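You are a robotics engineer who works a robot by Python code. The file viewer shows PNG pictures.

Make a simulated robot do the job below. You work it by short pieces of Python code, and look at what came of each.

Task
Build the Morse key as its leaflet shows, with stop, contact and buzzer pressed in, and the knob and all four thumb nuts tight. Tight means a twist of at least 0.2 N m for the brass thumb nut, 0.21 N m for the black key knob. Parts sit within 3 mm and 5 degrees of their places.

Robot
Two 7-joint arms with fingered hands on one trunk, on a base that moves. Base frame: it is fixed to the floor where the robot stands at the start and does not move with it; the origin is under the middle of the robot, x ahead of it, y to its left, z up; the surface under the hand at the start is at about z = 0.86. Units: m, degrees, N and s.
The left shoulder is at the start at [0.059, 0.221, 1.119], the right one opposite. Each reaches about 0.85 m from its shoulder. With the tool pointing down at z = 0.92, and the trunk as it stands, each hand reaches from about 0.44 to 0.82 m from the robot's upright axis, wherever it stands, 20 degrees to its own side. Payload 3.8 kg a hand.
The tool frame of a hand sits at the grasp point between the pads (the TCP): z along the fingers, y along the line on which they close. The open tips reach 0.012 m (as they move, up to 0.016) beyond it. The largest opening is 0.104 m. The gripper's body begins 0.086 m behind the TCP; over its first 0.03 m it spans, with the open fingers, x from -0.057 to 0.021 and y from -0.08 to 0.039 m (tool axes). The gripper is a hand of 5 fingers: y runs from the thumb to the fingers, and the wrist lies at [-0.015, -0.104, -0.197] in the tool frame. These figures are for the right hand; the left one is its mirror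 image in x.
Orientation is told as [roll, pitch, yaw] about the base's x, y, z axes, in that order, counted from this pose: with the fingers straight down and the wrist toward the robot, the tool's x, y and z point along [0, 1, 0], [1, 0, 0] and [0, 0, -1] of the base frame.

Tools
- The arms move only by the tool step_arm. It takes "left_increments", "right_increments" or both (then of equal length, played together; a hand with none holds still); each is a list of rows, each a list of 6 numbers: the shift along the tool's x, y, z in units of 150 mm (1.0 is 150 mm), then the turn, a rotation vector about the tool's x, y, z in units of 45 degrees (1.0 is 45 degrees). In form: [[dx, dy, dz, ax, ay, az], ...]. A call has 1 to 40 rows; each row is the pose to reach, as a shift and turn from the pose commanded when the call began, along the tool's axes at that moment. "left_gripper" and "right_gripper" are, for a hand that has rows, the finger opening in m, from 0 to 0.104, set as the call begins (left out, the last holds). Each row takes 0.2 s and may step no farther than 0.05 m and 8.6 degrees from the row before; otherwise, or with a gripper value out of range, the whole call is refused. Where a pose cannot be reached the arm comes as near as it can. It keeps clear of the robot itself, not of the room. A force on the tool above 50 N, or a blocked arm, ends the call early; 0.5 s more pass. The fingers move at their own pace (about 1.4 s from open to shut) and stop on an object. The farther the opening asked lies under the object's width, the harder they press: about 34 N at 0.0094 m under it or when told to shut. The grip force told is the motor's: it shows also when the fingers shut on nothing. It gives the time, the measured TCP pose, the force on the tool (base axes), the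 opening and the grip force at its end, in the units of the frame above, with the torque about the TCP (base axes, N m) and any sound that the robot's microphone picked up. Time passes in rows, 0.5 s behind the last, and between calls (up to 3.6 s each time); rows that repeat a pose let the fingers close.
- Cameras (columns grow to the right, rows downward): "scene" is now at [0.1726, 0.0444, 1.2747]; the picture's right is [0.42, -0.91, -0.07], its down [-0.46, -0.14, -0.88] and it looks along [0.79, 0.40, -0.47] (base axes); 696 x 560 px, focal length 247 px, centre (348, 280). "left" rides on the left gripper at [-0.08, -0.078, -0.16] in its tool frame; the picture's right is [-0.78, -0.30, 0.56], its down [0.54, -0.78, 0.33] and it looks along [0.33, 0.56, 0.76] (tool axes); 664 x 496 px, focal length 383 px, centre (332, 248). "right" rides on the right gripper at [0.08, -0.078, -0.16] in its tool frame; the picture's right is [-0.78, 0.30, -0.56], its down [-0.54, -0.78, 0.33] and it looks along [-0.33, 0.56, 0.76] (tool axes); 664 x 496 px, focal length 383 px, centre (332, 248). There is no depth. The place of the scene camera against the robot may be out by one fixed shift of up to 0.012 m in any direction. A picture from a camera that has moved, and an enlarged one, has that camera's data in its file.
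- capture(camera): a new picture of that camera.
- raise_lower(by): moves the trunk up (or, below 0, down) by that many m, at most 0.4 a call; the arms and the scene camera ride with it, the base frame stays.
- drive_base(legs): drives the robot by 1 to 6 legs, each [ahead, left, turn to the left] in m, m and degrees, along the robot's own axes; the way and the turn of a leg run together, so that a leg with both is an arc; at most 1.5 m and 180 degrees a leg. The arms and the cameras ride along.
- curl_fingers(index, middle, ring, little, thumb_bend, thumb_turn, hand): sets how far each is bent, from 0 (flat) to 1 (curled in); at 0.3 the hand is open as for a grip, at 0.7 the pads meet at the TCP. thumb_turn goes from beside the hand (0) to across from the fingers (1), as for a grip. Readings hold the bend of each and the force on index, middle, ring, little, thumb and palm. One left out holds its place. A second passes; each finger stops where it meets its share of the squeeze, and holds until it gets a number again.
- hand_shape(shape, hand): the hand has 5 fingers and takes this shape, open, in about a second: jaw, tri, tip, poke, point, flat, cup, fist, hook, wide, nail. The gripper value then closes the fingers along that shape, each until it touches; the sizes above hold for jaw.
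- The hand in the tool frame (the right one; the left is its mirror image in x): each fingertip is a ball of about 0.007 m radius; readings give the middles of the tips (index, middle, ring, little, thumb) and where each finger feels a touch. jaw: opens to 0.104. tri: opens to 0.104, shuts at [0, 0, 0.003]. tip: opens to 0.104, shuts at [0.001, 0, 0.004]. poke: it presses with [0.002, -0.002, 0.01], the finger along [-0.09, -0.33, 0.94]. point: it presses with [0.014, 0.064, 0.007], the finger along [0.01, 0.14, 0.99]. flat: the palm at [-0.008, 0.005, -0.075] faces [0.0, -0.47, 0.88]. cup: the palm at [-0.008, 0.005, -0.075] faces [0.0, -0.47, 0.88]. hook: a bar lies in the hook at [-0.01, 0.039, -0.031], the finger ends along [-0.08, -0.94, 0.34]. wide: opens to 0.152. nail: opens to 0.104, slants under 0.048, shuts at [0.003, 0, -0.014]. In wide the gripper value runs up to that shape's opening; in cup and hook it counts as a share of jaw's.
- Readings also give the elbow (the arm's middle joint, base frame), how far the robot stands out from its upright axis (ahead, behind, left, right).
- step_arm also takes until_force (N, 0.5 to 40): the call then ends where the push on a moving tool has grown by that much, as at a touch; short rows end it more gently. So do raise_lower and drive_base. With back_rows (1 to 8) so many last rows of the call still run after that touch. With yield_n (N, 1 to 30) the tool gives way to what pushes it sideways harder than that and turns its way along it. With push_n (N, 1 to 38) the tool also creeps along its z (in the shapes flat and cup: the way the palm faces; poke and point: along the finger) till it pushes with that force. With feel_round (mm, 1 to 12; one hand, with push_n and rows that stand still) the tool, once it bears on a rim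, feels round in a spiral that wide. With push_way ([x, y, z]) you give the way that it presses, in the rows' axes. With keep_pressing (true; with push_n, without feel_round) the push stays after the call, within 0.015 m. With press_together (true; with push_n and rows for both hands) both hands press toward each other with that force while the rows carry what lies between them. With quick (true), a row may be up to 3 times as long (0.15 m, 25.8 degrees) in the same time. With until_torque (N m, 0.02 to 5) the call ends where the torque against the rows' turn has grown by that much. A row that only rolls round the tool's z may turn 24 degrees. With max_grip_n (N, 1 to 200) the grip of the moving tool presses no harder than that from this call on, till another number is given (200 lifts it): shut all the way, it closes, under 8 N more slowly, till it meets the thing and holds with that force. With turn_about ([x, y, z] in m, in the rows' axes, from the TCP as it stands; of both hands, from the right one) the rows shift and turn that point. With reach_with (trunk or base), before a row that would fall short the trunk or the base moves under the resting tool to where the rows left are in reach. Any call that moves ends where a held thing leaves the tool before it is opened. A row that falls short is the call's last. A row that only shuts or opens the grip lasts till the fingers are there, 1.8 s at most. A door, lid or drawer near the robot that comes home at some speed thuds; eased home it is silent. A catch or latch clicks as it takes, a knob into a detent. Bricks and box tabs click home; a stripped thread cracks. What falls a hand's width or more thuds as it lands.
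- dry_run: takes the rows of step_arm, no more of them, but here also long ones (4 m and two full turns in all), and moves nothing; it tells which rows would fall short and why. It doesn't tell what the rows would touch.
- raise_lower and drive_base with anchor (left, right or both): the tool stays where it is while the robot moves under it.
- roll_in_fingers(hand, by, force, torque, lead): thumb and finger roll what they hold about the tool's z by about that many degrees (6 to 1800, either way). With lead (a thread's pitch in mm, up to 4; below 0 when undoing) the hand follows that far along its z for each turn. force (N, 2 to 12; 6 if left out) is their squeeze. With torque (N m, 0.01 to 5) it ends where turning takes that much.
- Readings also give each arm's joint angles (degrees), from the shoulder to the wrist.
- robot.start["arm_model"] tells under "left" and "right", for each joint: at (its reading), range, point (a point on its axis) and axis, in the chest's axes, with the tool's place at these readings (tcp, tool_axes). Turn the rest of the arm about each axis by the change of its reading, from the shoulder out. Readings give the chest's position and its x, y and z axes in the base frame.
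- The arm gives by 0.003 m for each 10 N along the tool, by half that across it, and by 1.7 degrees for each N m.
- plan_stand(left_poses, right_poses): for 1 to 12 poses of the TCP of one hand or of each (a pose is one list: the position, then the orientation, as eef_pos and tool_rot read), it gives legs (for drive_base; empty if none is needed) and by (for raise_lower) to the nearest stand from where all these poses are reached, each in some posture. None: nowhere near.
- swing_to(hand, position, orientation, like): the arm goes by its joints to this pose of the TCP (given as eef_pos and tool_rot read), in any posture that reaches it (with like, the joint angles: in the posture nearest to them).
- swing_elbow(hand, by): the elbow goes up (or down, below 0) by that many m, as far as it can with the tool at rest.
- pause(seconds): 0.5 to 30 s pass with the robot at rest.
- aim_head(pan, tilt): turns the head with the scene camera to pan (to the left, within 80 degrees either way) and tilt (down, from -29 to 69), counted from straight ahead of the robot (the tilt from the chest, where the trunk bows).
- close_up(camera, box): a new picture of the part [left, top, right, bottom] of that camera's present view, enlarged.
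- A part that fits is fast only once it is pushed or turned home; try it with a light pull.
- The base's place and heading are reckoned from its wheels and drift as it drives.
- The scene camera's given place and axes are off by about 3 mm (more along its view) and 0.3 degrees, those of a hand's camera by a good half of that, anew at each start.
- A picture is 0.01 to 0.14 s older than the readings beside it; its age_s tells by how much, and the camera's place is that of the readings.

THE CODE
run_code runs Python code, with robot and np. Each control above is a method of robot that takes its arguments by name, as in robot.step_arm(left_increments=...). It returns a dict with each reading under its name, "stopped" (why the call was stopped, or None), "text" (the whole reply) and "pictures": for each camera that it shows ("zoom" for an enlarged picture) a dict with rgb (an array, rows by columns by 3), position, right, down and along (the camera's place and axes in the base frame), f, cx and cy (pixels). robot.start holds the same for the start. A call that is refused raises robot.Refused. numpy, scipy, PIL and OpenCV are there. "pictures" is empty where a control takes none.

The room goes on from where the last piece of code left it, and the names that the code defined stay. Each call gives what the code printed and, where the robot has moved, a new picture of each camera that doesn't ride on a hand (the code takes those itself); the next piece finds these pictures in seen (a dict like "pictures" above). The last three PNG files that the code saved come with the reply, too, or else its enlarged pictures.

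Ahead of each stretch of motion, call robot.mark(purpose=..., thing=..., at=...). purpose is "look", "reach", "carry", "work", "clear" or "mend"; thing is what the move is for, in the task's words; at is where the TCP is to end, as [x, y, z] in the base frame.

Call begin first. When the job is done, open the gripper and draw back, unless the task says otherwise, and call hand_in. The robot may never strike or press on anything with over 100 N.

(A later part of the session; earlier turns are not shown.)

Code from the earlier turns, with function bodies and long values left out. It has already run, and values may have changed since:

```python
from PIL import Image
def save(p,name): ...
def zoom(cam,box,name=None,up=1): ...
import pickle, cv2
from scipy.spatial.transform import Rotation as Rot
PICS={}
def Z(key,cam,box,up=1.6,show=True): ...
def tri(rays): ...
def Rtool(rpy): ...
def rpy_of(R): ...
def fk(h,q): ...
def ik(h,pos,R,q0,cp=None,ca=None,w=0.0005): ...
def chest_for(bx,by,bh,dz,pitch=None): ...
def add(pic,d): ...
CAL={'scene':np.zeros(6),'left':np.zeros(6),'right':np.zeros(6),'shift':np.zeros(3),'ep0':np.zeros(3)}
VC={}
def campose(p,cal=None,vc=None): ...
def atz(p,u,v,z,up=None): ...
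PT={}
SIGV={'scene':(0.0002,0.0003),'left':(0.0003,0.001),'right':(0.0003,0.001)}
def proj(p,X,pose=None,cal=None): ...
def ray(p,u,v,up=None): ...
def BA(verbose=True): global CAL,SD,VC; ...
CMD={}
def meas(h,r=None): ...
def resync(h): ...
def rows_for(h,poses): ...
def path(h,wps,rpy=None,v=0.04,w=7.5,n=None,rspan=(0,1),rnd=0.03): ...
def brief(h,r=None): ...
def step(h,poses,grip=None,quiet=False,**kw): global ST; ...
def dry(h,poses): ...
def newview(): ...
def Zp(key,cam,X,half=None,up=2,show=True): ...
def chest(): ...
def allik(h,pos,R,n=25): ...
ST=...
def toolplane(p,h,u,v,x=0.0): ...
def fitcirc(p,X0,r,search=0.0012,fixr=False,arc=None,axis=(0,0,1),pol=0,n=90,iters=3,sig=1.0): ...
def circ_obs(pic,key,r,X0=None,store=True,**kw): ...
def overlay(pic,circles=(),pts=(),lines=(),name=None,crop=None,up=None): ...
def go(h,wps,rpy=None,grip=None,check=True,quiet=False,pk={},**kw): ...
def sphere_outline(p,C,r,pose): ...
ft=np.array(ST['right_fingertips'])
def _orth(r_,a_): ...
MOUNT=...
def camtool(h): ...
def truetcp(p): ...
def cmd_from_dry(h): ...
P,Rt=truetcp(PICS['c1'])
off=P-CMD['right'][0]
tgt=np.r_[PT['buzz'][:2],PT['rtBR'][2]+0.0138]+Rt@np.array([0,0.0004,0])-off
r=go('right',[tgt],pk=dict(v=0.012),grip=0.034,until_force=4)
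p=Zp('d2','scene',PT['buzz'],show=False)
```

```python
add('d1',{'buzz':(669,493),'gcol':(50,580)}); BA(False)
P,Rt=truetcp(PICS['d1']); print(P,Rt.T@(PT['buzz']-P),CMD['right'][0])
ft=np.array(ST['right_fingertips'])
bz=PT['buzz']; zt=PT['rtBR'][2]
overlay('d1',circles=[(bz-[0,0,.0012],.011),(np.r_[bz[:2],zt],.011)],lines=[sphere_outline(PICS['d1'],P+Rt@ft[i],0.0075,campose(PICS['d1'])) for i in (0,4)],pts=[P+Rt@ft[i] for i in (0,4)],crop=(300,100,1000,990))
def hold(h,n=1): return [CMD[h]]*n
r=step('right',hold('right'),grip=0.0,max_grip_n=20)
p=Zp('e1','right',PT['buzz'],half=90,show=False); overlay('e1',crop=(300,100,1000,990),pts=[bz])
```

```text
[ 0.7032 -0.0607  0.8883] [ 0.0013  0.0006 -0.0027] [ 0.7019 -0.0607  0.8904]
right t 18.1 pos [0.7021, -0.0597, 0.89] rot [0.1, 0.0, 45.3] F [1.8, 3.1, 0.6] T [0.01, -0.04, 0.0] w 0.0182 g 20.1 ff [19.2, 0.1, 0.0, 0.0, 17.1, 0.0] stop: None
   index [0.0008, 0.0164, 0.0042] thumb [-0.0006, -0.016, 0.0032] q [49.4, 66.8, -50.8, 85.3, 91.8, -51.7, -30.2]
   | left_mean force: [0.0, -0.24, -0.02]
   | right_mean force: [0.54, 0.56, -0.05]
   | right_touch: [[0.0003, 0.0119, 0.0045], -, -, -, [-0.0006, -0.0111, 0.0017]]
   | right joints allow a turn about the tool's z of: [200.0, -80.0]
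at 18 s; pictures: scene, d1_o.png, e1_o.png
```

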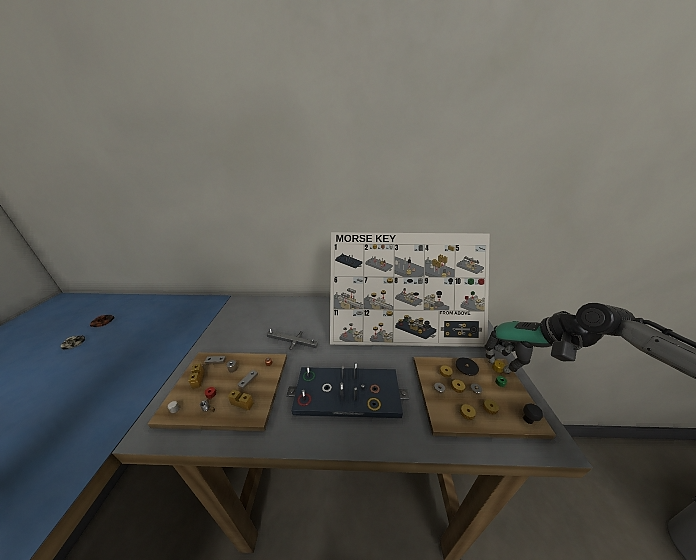

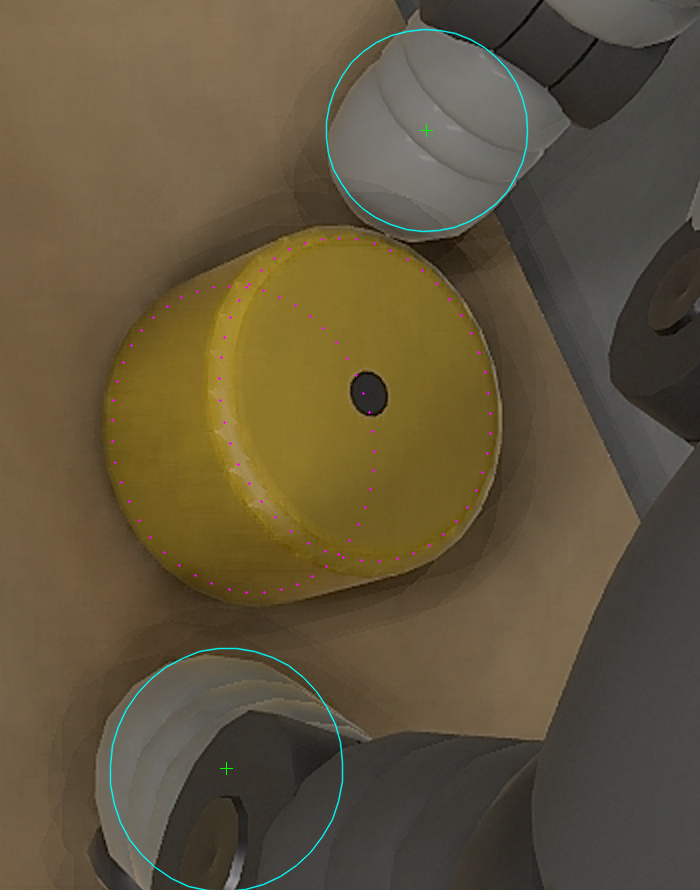

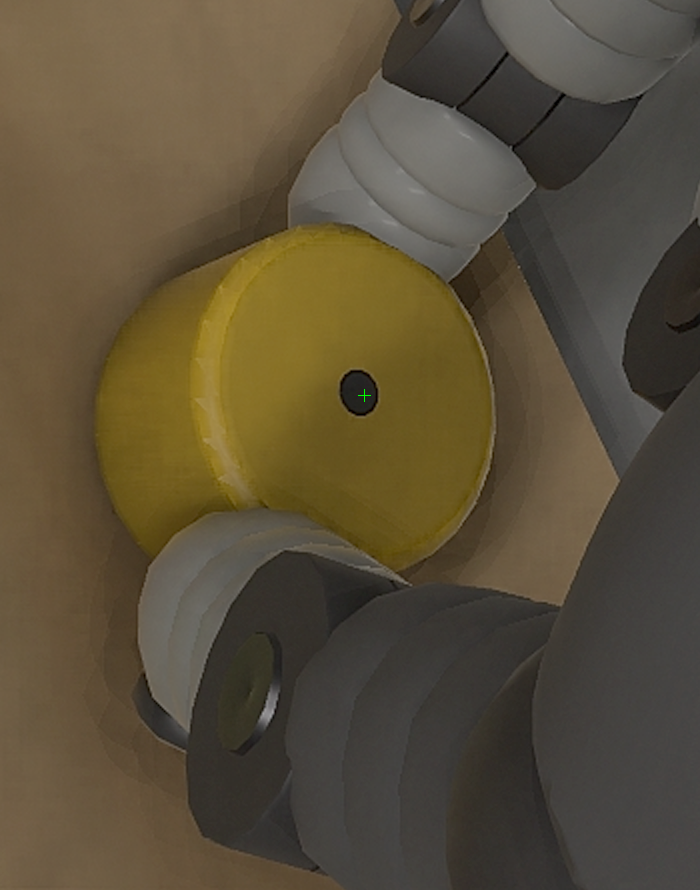

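```python
robot.mark(purpose="carry",thing="buzzer",at=[0.566,0.2245,0.892])
c=CMD['right'][0]
Y=PT['yellow']
r=go('right',[c+[0,0,0.055],[Y[0],Y[1]-0.01,0.95],[Y[0],Y[1],0.912]],pk=dict(v=0.04,rnd=0.035))
p=Zp('f1','right',Y+[0,0,0.015],half=150); p=Zp('f2','scene',Y)
```

```text
right t 21.3 pos [0.5654, 0.2231, 0.9119] rot [0.1, 0.1, 45.3] F [0.3, 0.2, -1.4] T [-0.03, 0.02, -0.04] w 0.0174 g 19.1 ff [18.3, 0.0, 0.0, 0.0, 18.3, 0.1] stop: None
   index [0.0008, 0.0164, 0.0042] thumb [-0.0004, -0.0165, 0.0033] q [52.8, 45.9, -61.9, 119.2, 46.0, -66.6, 29.5]
   | right_touch: [[0.0002, 0.0119, 0.0041], -, -, -, [0.0003, -0.012, 0.0035]]
   | right joints allow a turn about the tool's z of: [70.0, -200.0]
at 21 s; pictures: scene, f1.png, f2.png
```

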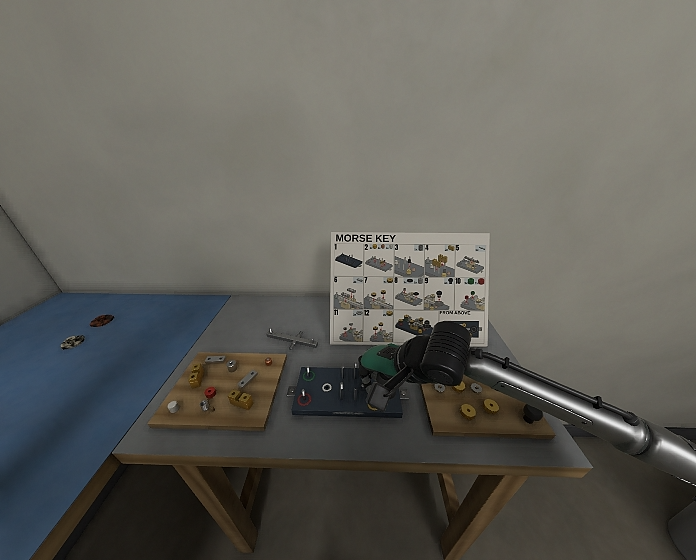

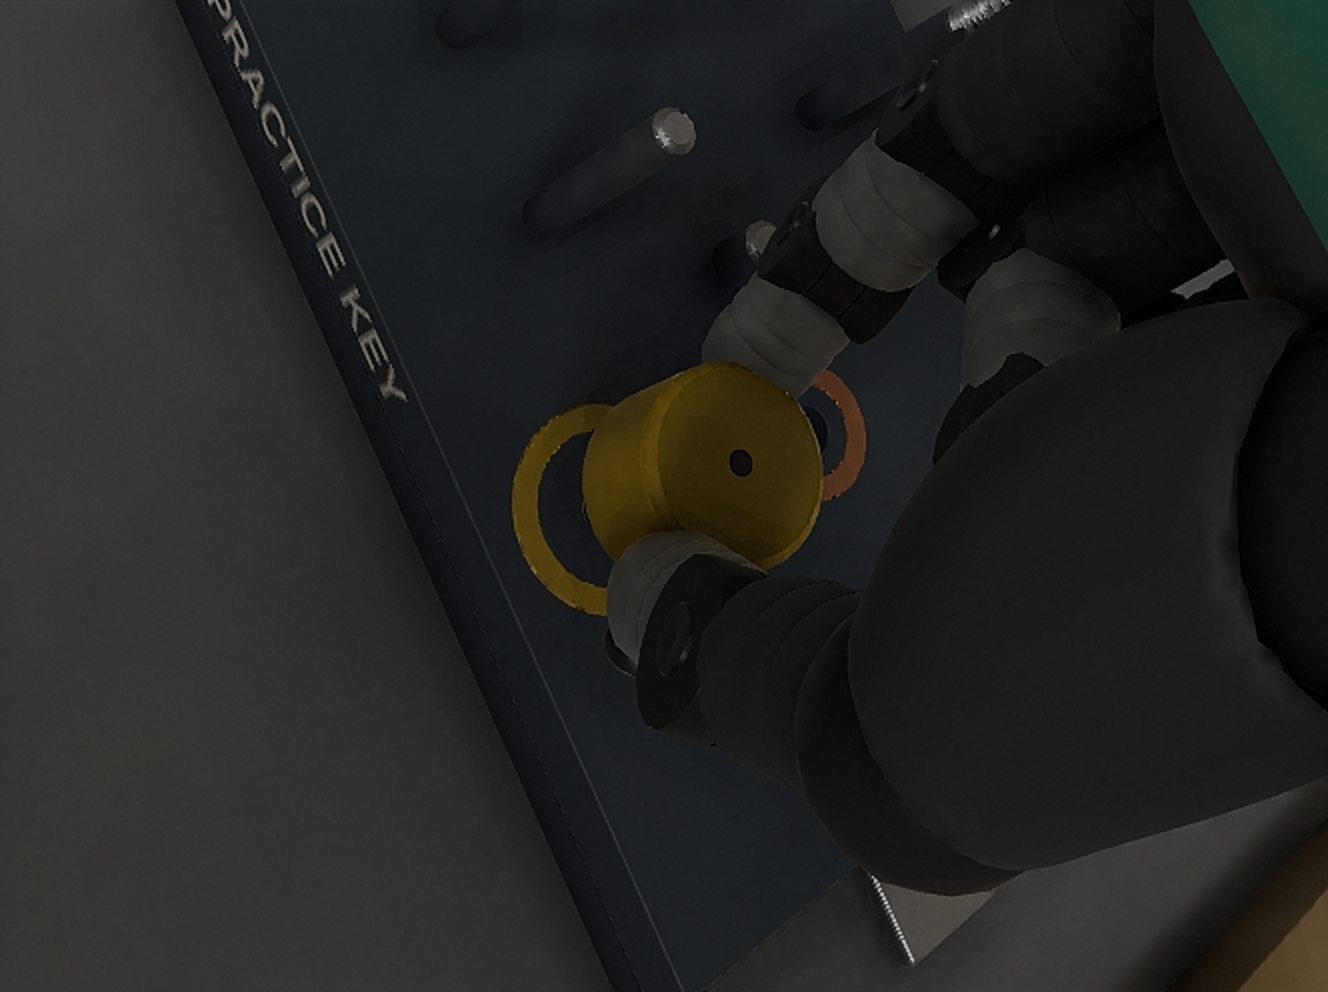

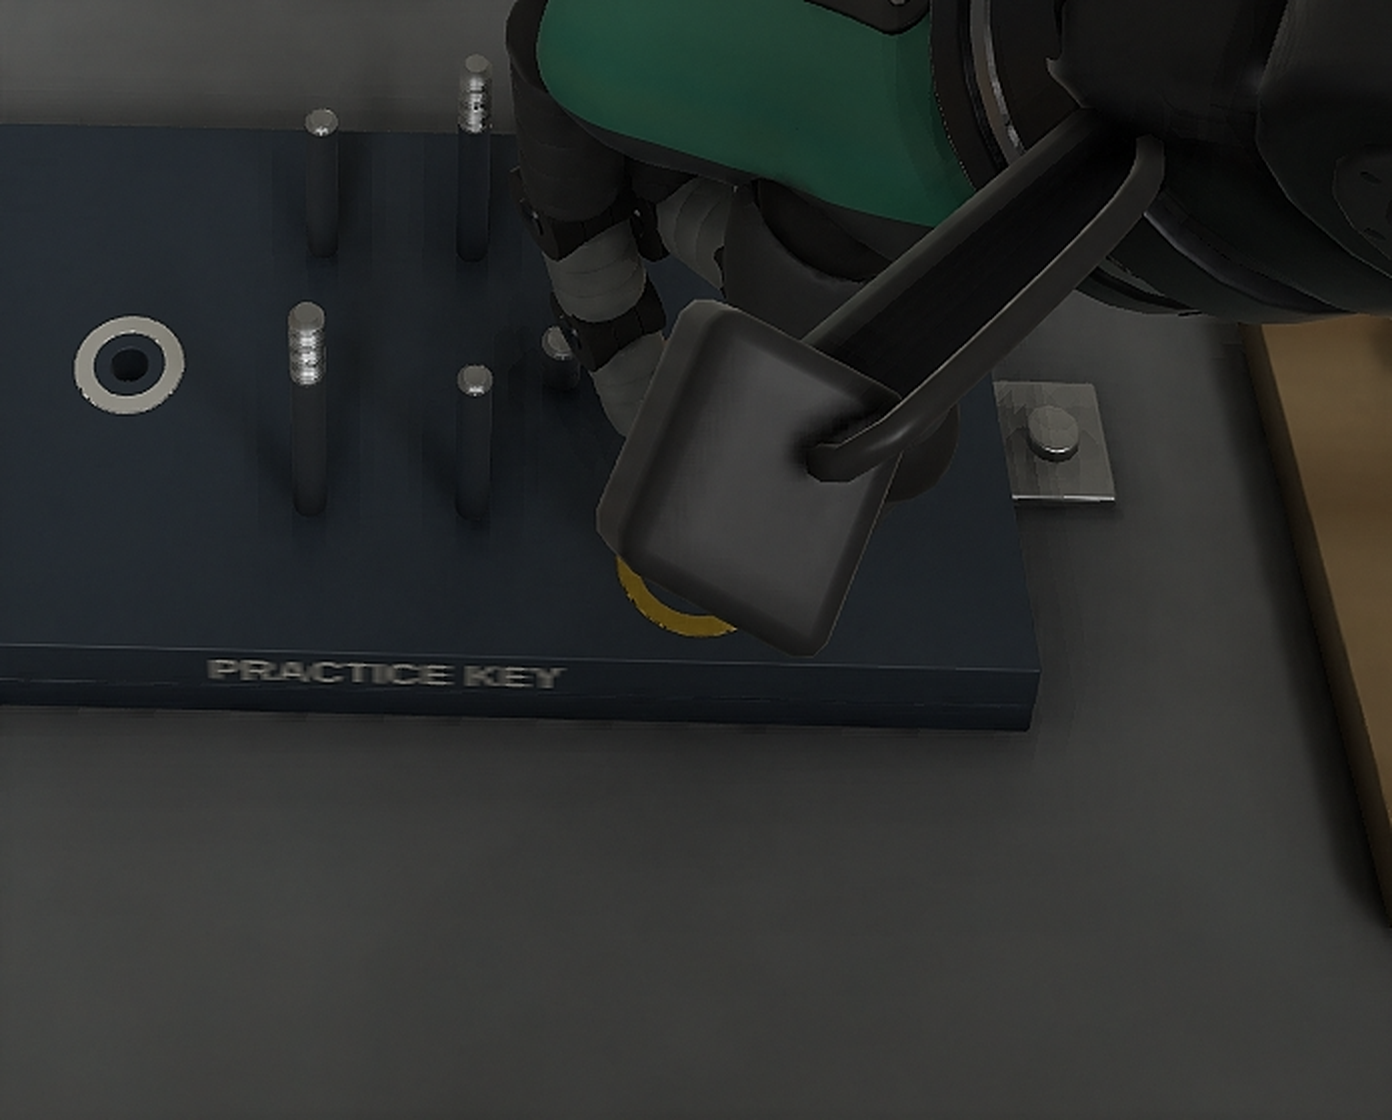

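```python
p=Zp('f3','right',(PT['white']+PT['tFR'])/2,half=170,show=False)
overlay('f3',circles=[(PT['white'],.01),(PT['red'],.0135),(PT['green'],.0135),(PT['yellow'],.0135)],pts=[PT[k] for k in ('tFL','tFR','tBL','tBR','tred','tgreen','cFL','cBL')])
p=Zp('f4','right',Y+[0,0,0.02],half=80,show=False)
overlay('f4',circles=[(PT['copper'],.01),(PT['yellow'],.0135)])
p=Zp('f5','right',PT['cFR'],half=100,show=False)
```

```text
at 21 s; pictures: f3_o.png, f4_o.png
```

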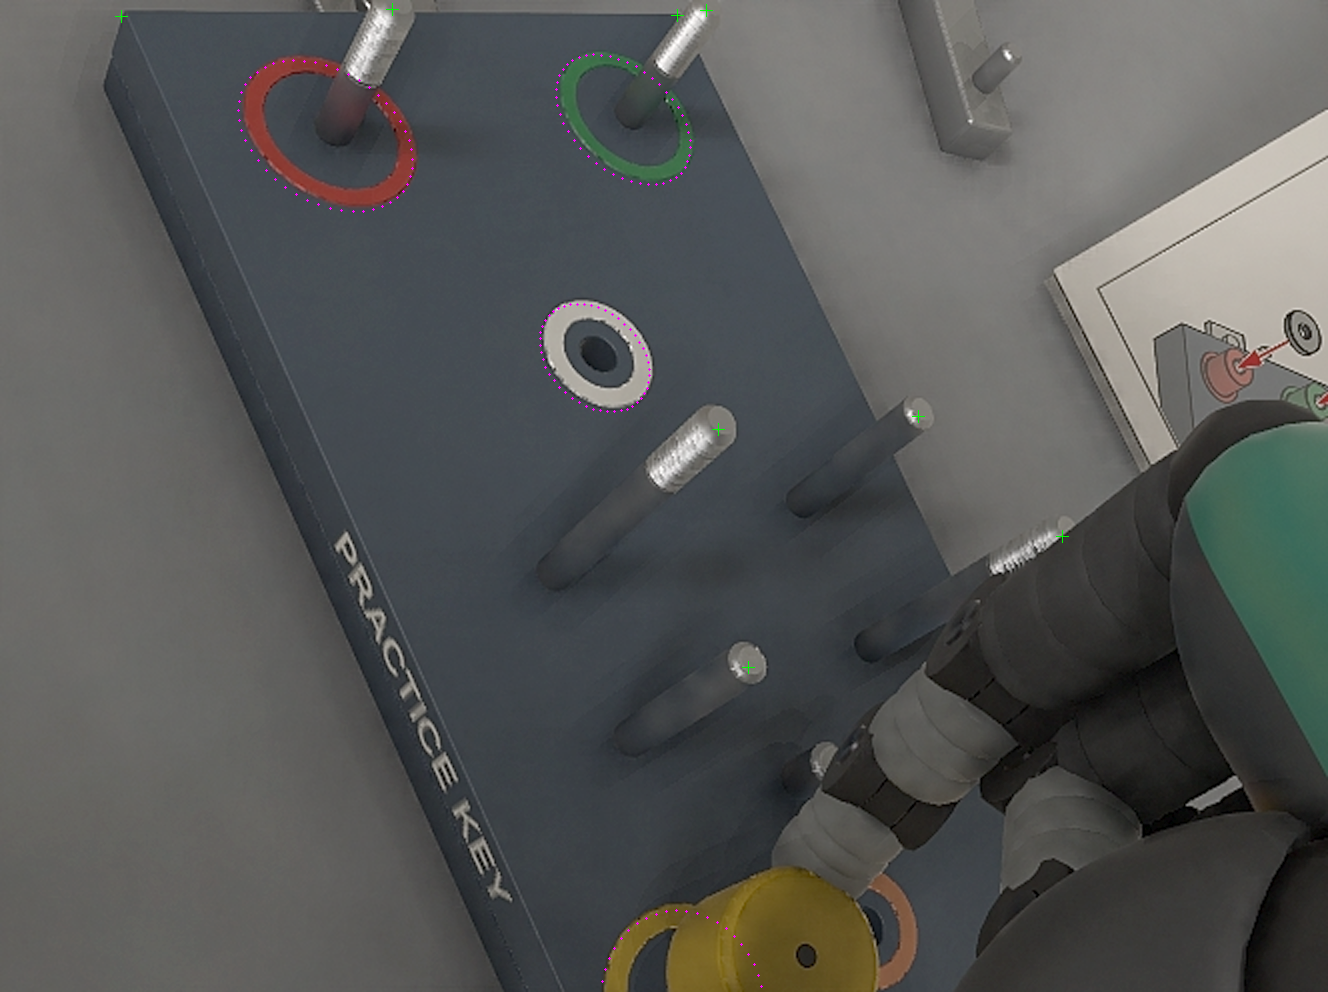

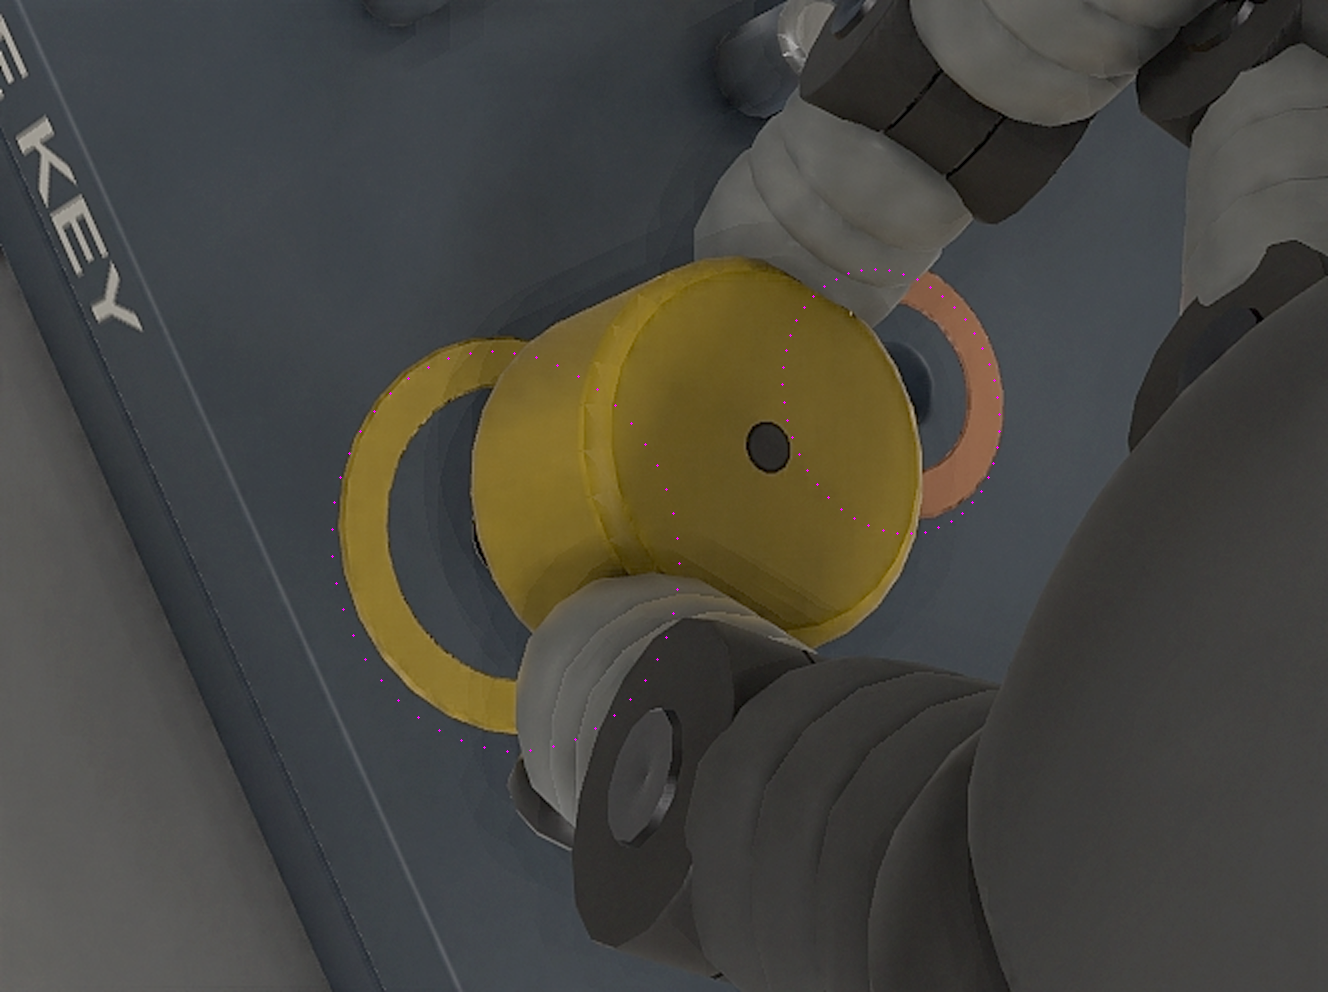

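```python
circ_obs('f3','white',.010,search=0.0015); circ_obs('f3','red',.0135,search=0.0015); circ_obs('f3','green',.0135,search=0.0015)
add('f3',{'tFL':(719,425),'tFR':(749,661),'tBL':(921,412),'cFL':(124,10),'leafBL':(1055,273)})
BA(False)
circ_obs('f4','yellow',.0135,arc=[(105,270)],search=0.0012,fixr=True); circ_obs('f4','yellow',.0105,arc=[(115,262)],search=0.001,store=False)
circ_obs('f4','copper',.010,arc=[(-70,70)],search=0.0012,fixr=True)
BA()
Pd,Rd=truetcp(PICS['d1']); bt=Rd.T@(PT['buzz']-Pd); H_b=PT['buzz'][2]-PT['rtBR'][2]; print('top in tool',bt,'height',H_b)
P,Rt=truetcp(PICS['f4']); print(P,rpy_of(Rt),CMD['right'][0])
top=atz(PICS['f4'],769,447,(P+Rt@bt)[2]); print('top',top,Rt.T@(top-P),'hole',PT['yellow'])
Xb,rb,q=fitcirc(PICS['f4'],top-[0,0,H_b],.0118,arc=[(125,225)],fixr=True); print('bottom',Xb,q)
Xb0,rb,q=fitcirc(PICS['d1'],PT['buzz']-[0,0,H_b],.0118,arc=[(125,225)],fixr=True); print('bottom at pick',Xb0-PT['buzz'],q, 'now',Xb-top)
Xb0,rb,q=fitcirc(PICS['d1'],PT['buzz']-[0,0,H_b],.0118,arc=[(100,260)]); print(Xb0-PT['buzz'],rb,q)
```

```text
f3 white r 9.93 q 0.86 moved [0.89 0.78] [599.  353.3]
f3 red r 13.51 q 0.73 moved [0.91 0.86] [332.6 131.3]
f3 green r 13.35 q 0.52 moved [0.81 0.66] [627.7 116.5]
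f4 yellow r 13.50 q 0.85 moved [0.58 0.25] [517.8 531.2]
f4 yellow r 10.00 q 0.89 moved [-0.   -0.01] [517.8 531.4]
f4 copper r 10.00 q 0.80 moved [0.44 0.39] [896.9 386. ]
chi2 153.9 n 576 par 261
scene [ 1.6 -0.   2.5] [-0.07  0.09  0.03] sd [1.9 2.6 2.6] intr [-0.0004  0.0019] [0.0025 0.002 ]
left [-0.5  0.2 -0.3] [ 0.04 -0.27  0.08] sd [1.4 1.3 2.1] intr [-0.0051 -0.0058] [0.0044 0.0029]
right [-1.3 -0.7 -0.9] [ 0.13 -0.1  -0.04] sd [1.2 1.1 1.8] intr [-0.0001 -0.0003] [0.0038 0.0027]
shift [ 3.9 -0.8 -1.6] ep0 [ 0.0021  0.003  -0.0013]
big: [('f3', 'leafBL', 0.55), ('l_board', 'leafBL', 0.62), ('l_lt', 'cap1b', 0.62), ('l_lt', 'ltFR', 0.9), ('l_lt', 'ltBR', 0.7), ('l_lt', 'levT', 1.09), ('l_lt', 'levP', 0.74), ('s2_lever', 'levP', 0.65), ('s_board', 'tFL', 0.51), ('s_lt', 'levT', 0.52)]
top in tool [ 0.0015  0.0004 -0.0029] height 0.016029755440805205
[0.5665 0.2249 0.9106] [ 0.0391  0.0063 45.3429] [0.5665 0.2245 0.912 ]
top [0.5645 0.2248 0.9135] [ 0.0013 -0.0015 -0.0029] hole [0.5666 0.2248 0.8789]
bottom [0.5647 0.2247 0.8974] 0.92
bottom at pick [ 0.0002 -0.0002 -0.016 ] 0.84 now [ 0.0003 -0.0001 -0.016 ]
[ 0.0003 -0.     -0.016 ] 0.011972857594116234 0.925
at 21 s; pictures: none, as the robot has not moved
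```

```python
def warp(pic,f=1500,c=(0.06,0.16),size=(700,700)):
    p=PICS[pic]; s=f/p['f']; M=np.array([[s,0,size[0]/2-s*(p['cx']-0.5)-f*c[0]],[0,s,size[1]/2-s*(p['cy']-0.5)-f*c[1]]])
    im=cv2.warpAffine(p['rgb'],M,size,flags=cv2.INTER_CUBIC); return (255*(im/255.)**0.6).astype(np.uint8)
for k,uv in (('d1',(669,493)),('e1',(659,493)),('f4',(769,447))):
    p=PICS[k]; print(k,(uv[0]/2-p['cx'])/p['f'],(uv[1]/2-p['cy'])/p['f'],p['f'])
c=((769/2-PICS['f4']['cx'])/PICS['f4']['f'],(447/2-PICS['f4']['cy'])/PICS['f4']['f'])
a=warp('e1',2600,c); b=warp('f4',2600,c)
Image.fromarray(np.hstack([a,b])).save('cmp.png')
```

```text
d1 -0.0053131198639841315 0.1834088977047322 1411.6
e1 -0.00517143666761123 0.19254746387078495 1411.6
f4 -0.007682135885649512 0.1924312071028273 1588.1
at 21 s; pictures: cmp.png
```

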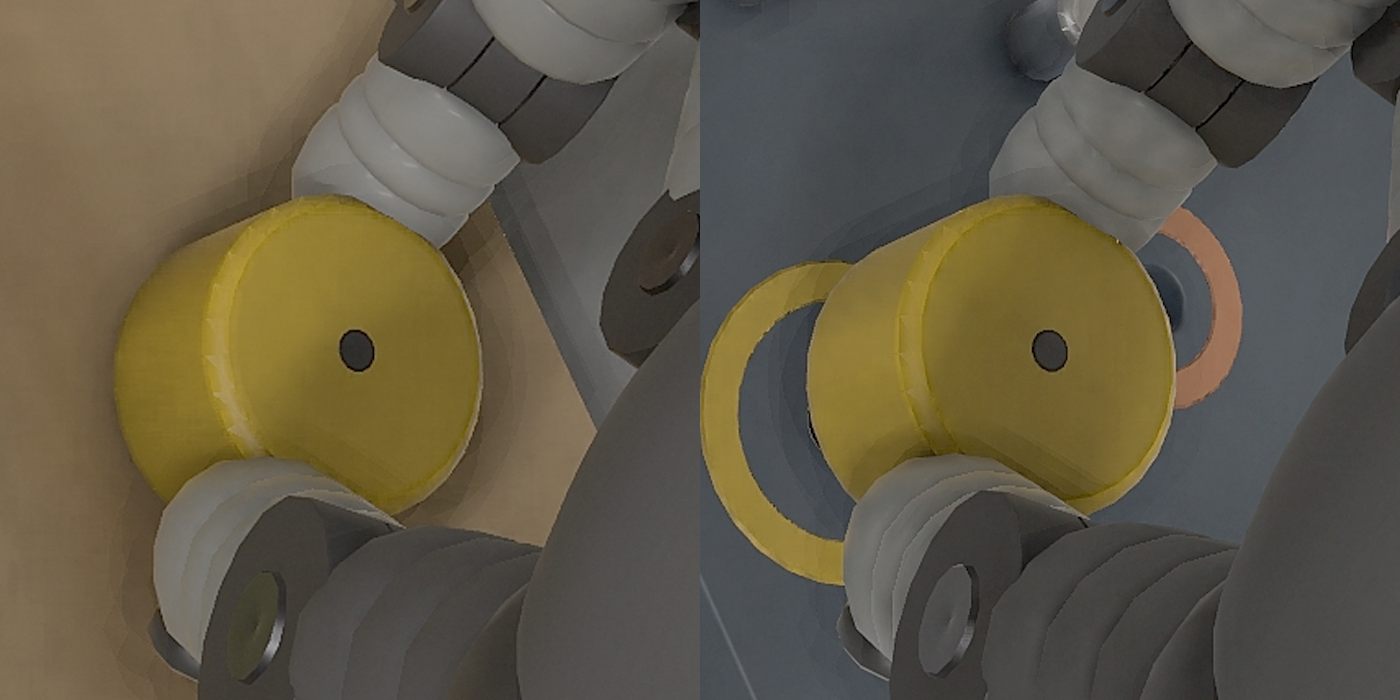

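```python
d=PT['yellow']-top; c=CMD['right'][0].copy(); R=CMD['right'][1]
gap=top[2]-H_b-PT['yellow'][2]; zseat=c[2]-gap; print('zseat',zseat)
xy=c[:2]+d[:2]
poses=[(np.r_[xy,z],R) for z in np.r_[c[2]-0.003,c[2]-0.006,np.arange(c[2]-0.008,zseat-0.0025,-0.002)]]
r=step('right',poses,until_force=5)
print(cmd_from_dry('right'))
p=Zp('g1','right',Y+[0,0,0.01],half=80,show=False); overlay('g1',circles=[(PT['copper'],.01),(PT['yellow'],.0135)])
```

```text
zseat 0.8934844316223022
right t 23.4 pos [0.5688, 0.224, 0.8929] rot [0.0, -0.1, 45.3] F [0.1, 0.0, 2.9] T [-0.03, 0.03, 0.01] w 0.0174 g 19.9 ff [18.6, 0.0, 0.0, 0.1, 18.5, 0.0] stop: None
   index [0.0008, 0.0164, 0.0042] thumb [0.0012, -0.0161, 0.0023] q [51.2, 45.6, -62.8, 117.6, 44.2, -64.3, 29.1]
   | right_touch: [[0.0008, 0.0117, 0.0044], -, -, -, [-0.0001, -0.0111, 0.0027]]
   | right joints allow a turn about the tool's z of: [140.0, -190.0]
   | heard: snap
[0.5682 0.2241 0.8915]
at 23 s; pictures: scene, g1_o.png
```

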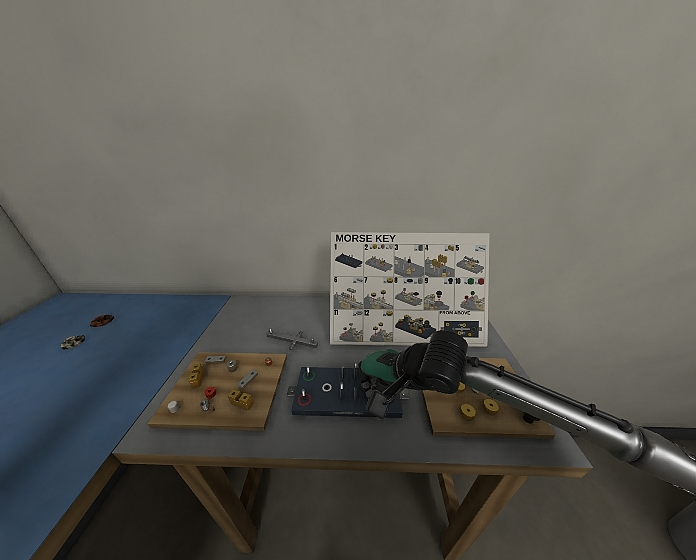

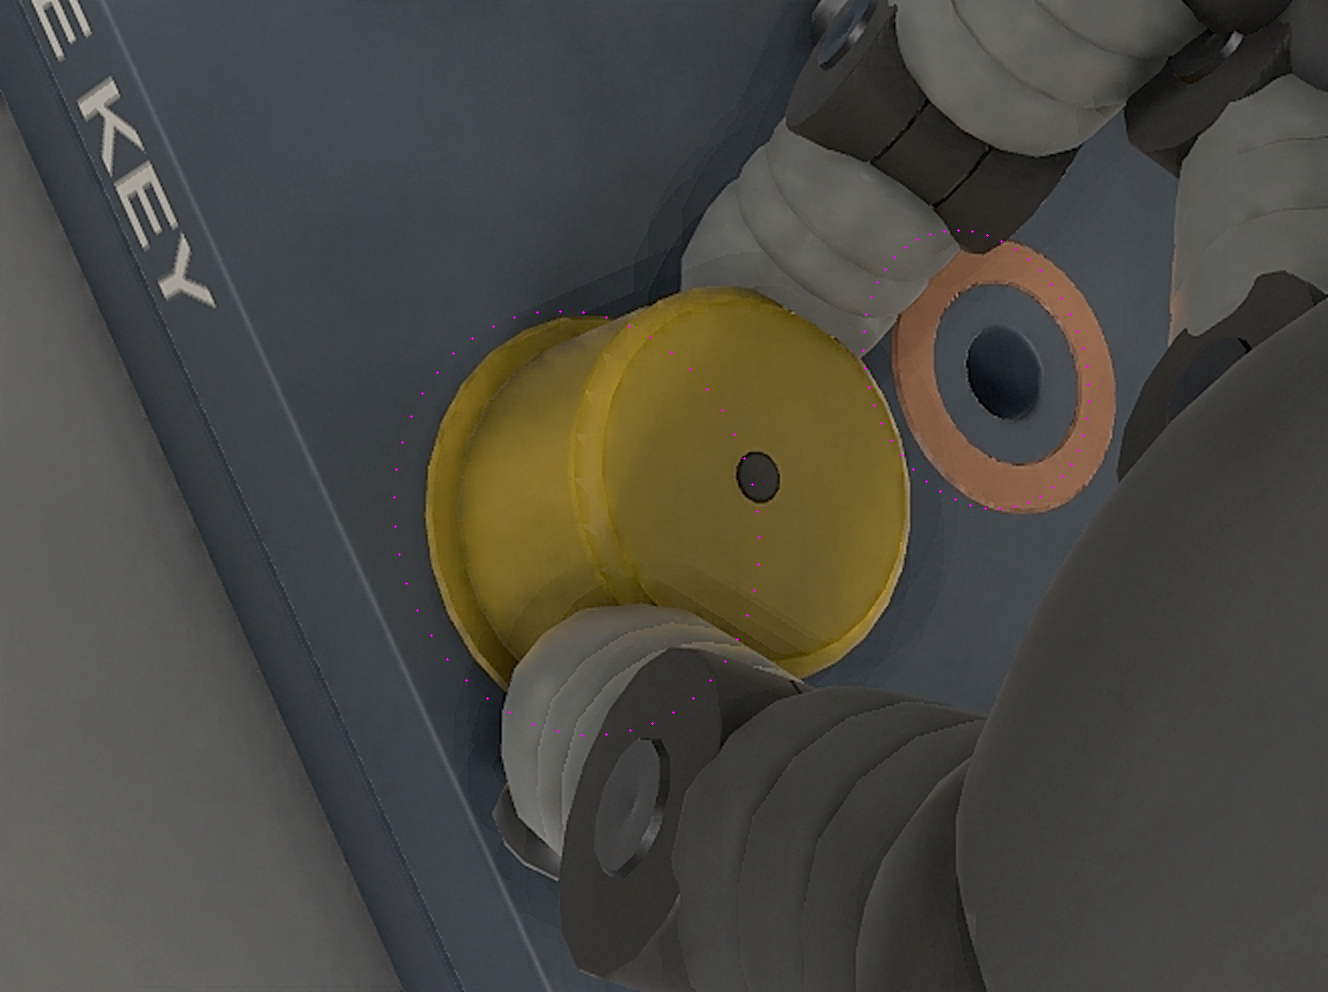

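```python
robot.mark(purpose="work",thing="buzzer",at=[0.5682,0.2241,0.889])
c=CMD['right'][0].copy(); R=CMD['right'][1]
r=step('right',[(c-[0,0,0.002],R),(c-[0,0,0.004],R)])
r=step('right',[(c+[0,0,0.0],R),(c+[0,0,0.003],R),(c+[0,0,0.005],R),(c+[0,0,0.005],R),(c+[0,0,0.005],R)])
p=Zp('g2','right',Y+[0,0,0.01],half=80,show=False)
a=warp('g1',2200,(0,0.19)); b=warp('g2',2200,(0,0.19)); Image.fromarray(np.hstack([a,b])).save('cmp.png')
```

```text
right t 24.0 pos [0.5678, 0.2236, 0.8927] rot [0.1, -0.3, 45.3] F [0.3, -1.1, 10.2] T [-0.03, 0.07, -0.03] w 0.0174 g 19.8 ff [18.5, 0.0, 0.0, 0.0, 20.6, 0.0] stop: None
   index [-0.0001, 0.0154, 0.0041] thumb [0.0012, -0.0161, 0.0023] q [51.0, 45.5, -62.9, 117.4, 43.9, -64.1, 29.1]
   | right_touch: [[0.001, 0.0119, 0.0039], -, -, -, [0.0, -0.0121, 0.0027]]
   | right joints allow a turn about the tool's z of: [140.0, -190.0]
right t 25.1 pos [0.5688, 0.224, 0.894] rot [0.0, 0.1, 45.3] F [0.1, -1.0, -6.7] T [-0.03, -0.03, -0.01] w 0.0174 g 20.4 ff [17.6, 0.0, 0.1, 0.0, 17.8, 0.0] stop: None
   index [-0.0001, 0.0154, 0.0041] thumb [0.0011, -0.0173, 0.0023] q [51.2, 45.5, -62.7, 117.7, 44.2, -64.7, 29.1]
   | left_mean force: [-0.03, 0.11, 0.39]
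   | right_mean force: [0.61, -0.97, -5.19]
   | right_touch: [[0.0013, 0.0123, 0.0033], -, -, -, [-0.0003, -0.0123, 0.0017]]
   | right joints allow a turn about the tool's z of: [70.0, -190.0]
at 25 s; pictures: scene, cmp.png
```

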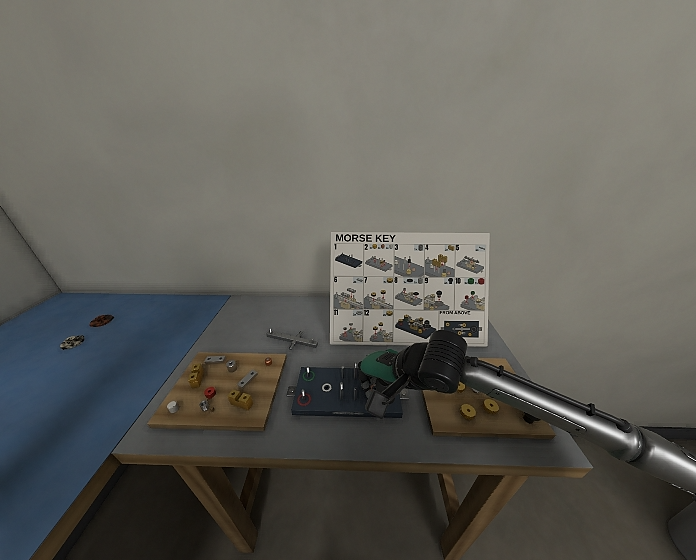

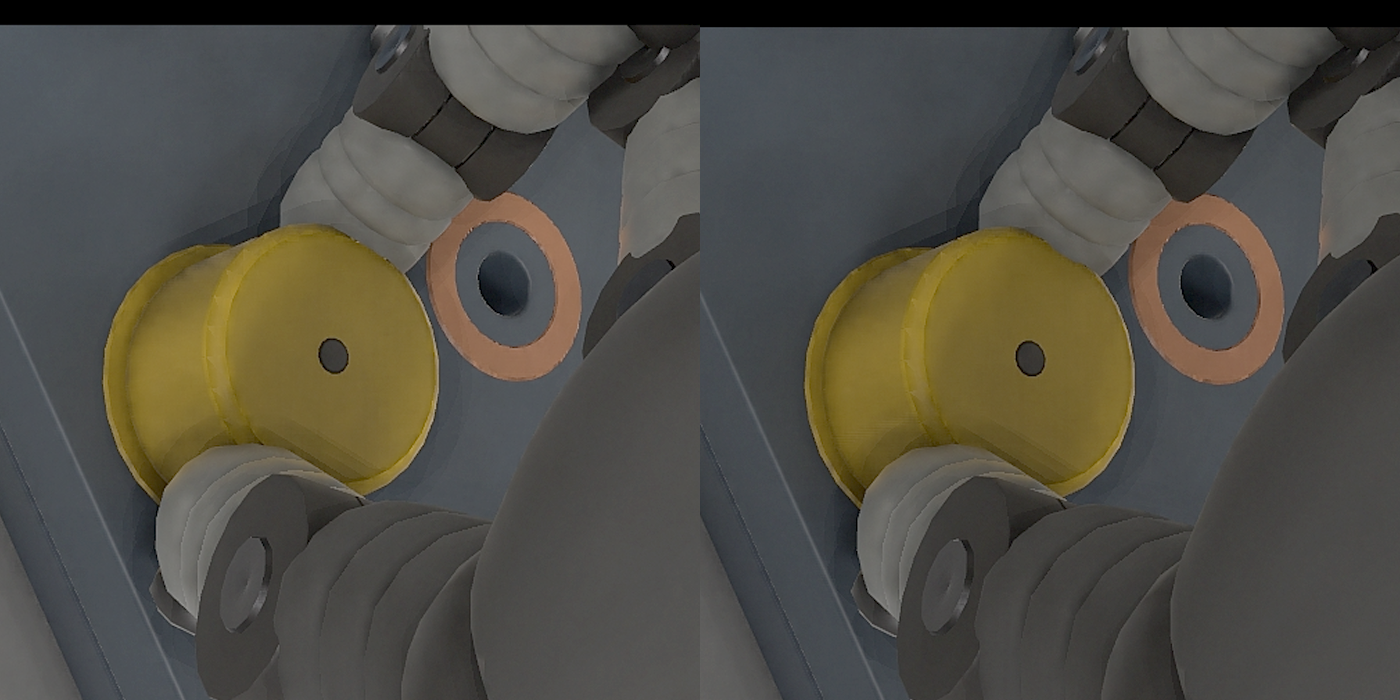

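```python
def release_and_go(h,wps,rpy=None,grip=0.034,dz=0.0,nhold=2,pk={},check=True,**kw):
    save_=CMD[h]; base=(CMD[h][0]+[0,0,dz],CMD[h][1]); CMD[h]=base
    pp=[base]*nhold+path(h,wps,rpy,**pk); CMD[h]=save_
    if check:
        t=robot.dry_run(**{h+'_increments':rows_for(h,pp)})['text']
        if not t.startswith('every row'): print('NOT MOVED:',t); return None
    return step(h,pp,grip,**kw)
def go(h,wps,rpy=None,grip=None,check=True,quiet=False,pk={},**kw):
    pp=path(h,wps,rpy,**pk)
    if check:
        t=robot.dry_run(**{h+'_increments':rows_for(h,pp)})['text']
        if not t.startswith('every row'): print('NOT MOVED:',t); return None
    return step(h,pp,grip,quiet,**kw)
C=PT['contact']; print(C)
robot.mark(purpose="reach",thing="contact",at=[float(C[0]),float(C[1]),0.889])
c=CMD['right'][0]
r=release_and_go('right',[[c[0],c[1],0.985],[C[0],C[1],0.985],[C[0],C[1],0.913]],[0,0,48],grip=0.032,dz=-0.003,pk=dict(rnd=0.035))
p=Zp('h1','right',C+[-0.02,0,0],half=200,show=False); overlay('h1',pts=[PT[k] for k in ('contact','cap1a','cap1b','weight','blk1a','blk1b','ltBR','cap2a','cap2b','rcol','levT')])
p=Zp('h2','right',C,half=90,show=False); overlay('h2',pts=[C])
p=Zp('h3','scene',PT['yellow'],show=False); overlay('h3',crop=(200,200,1100,800))
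```

```text
[0.6353 0.4825 0.8909]
right t 29.1 pos [0.6329, 0.4824, 0.9121] rot [0.1, 0.0, 48.0] F [-0.4, -0.2, 0.0] T [0.03, 0.0, 0.02] w 0.0325 g 0.0 ff [0.0, 0.1, 0.0, 0.0, 0.0, 0.0] stop: None
   index [-0.0004, 0.0231, 0.0038] thumb [-0.0003, -0.0239, 0.0027] q [78.9, -4.1, -84.5, 59.8, 55.7, -54.5, 30.0]
   | right joints allow a turn about the tool's z of: [50.0, -40.0]
at 29 s; pictures: scene, h1_o.png, h2_o.png, h3_o.png
```

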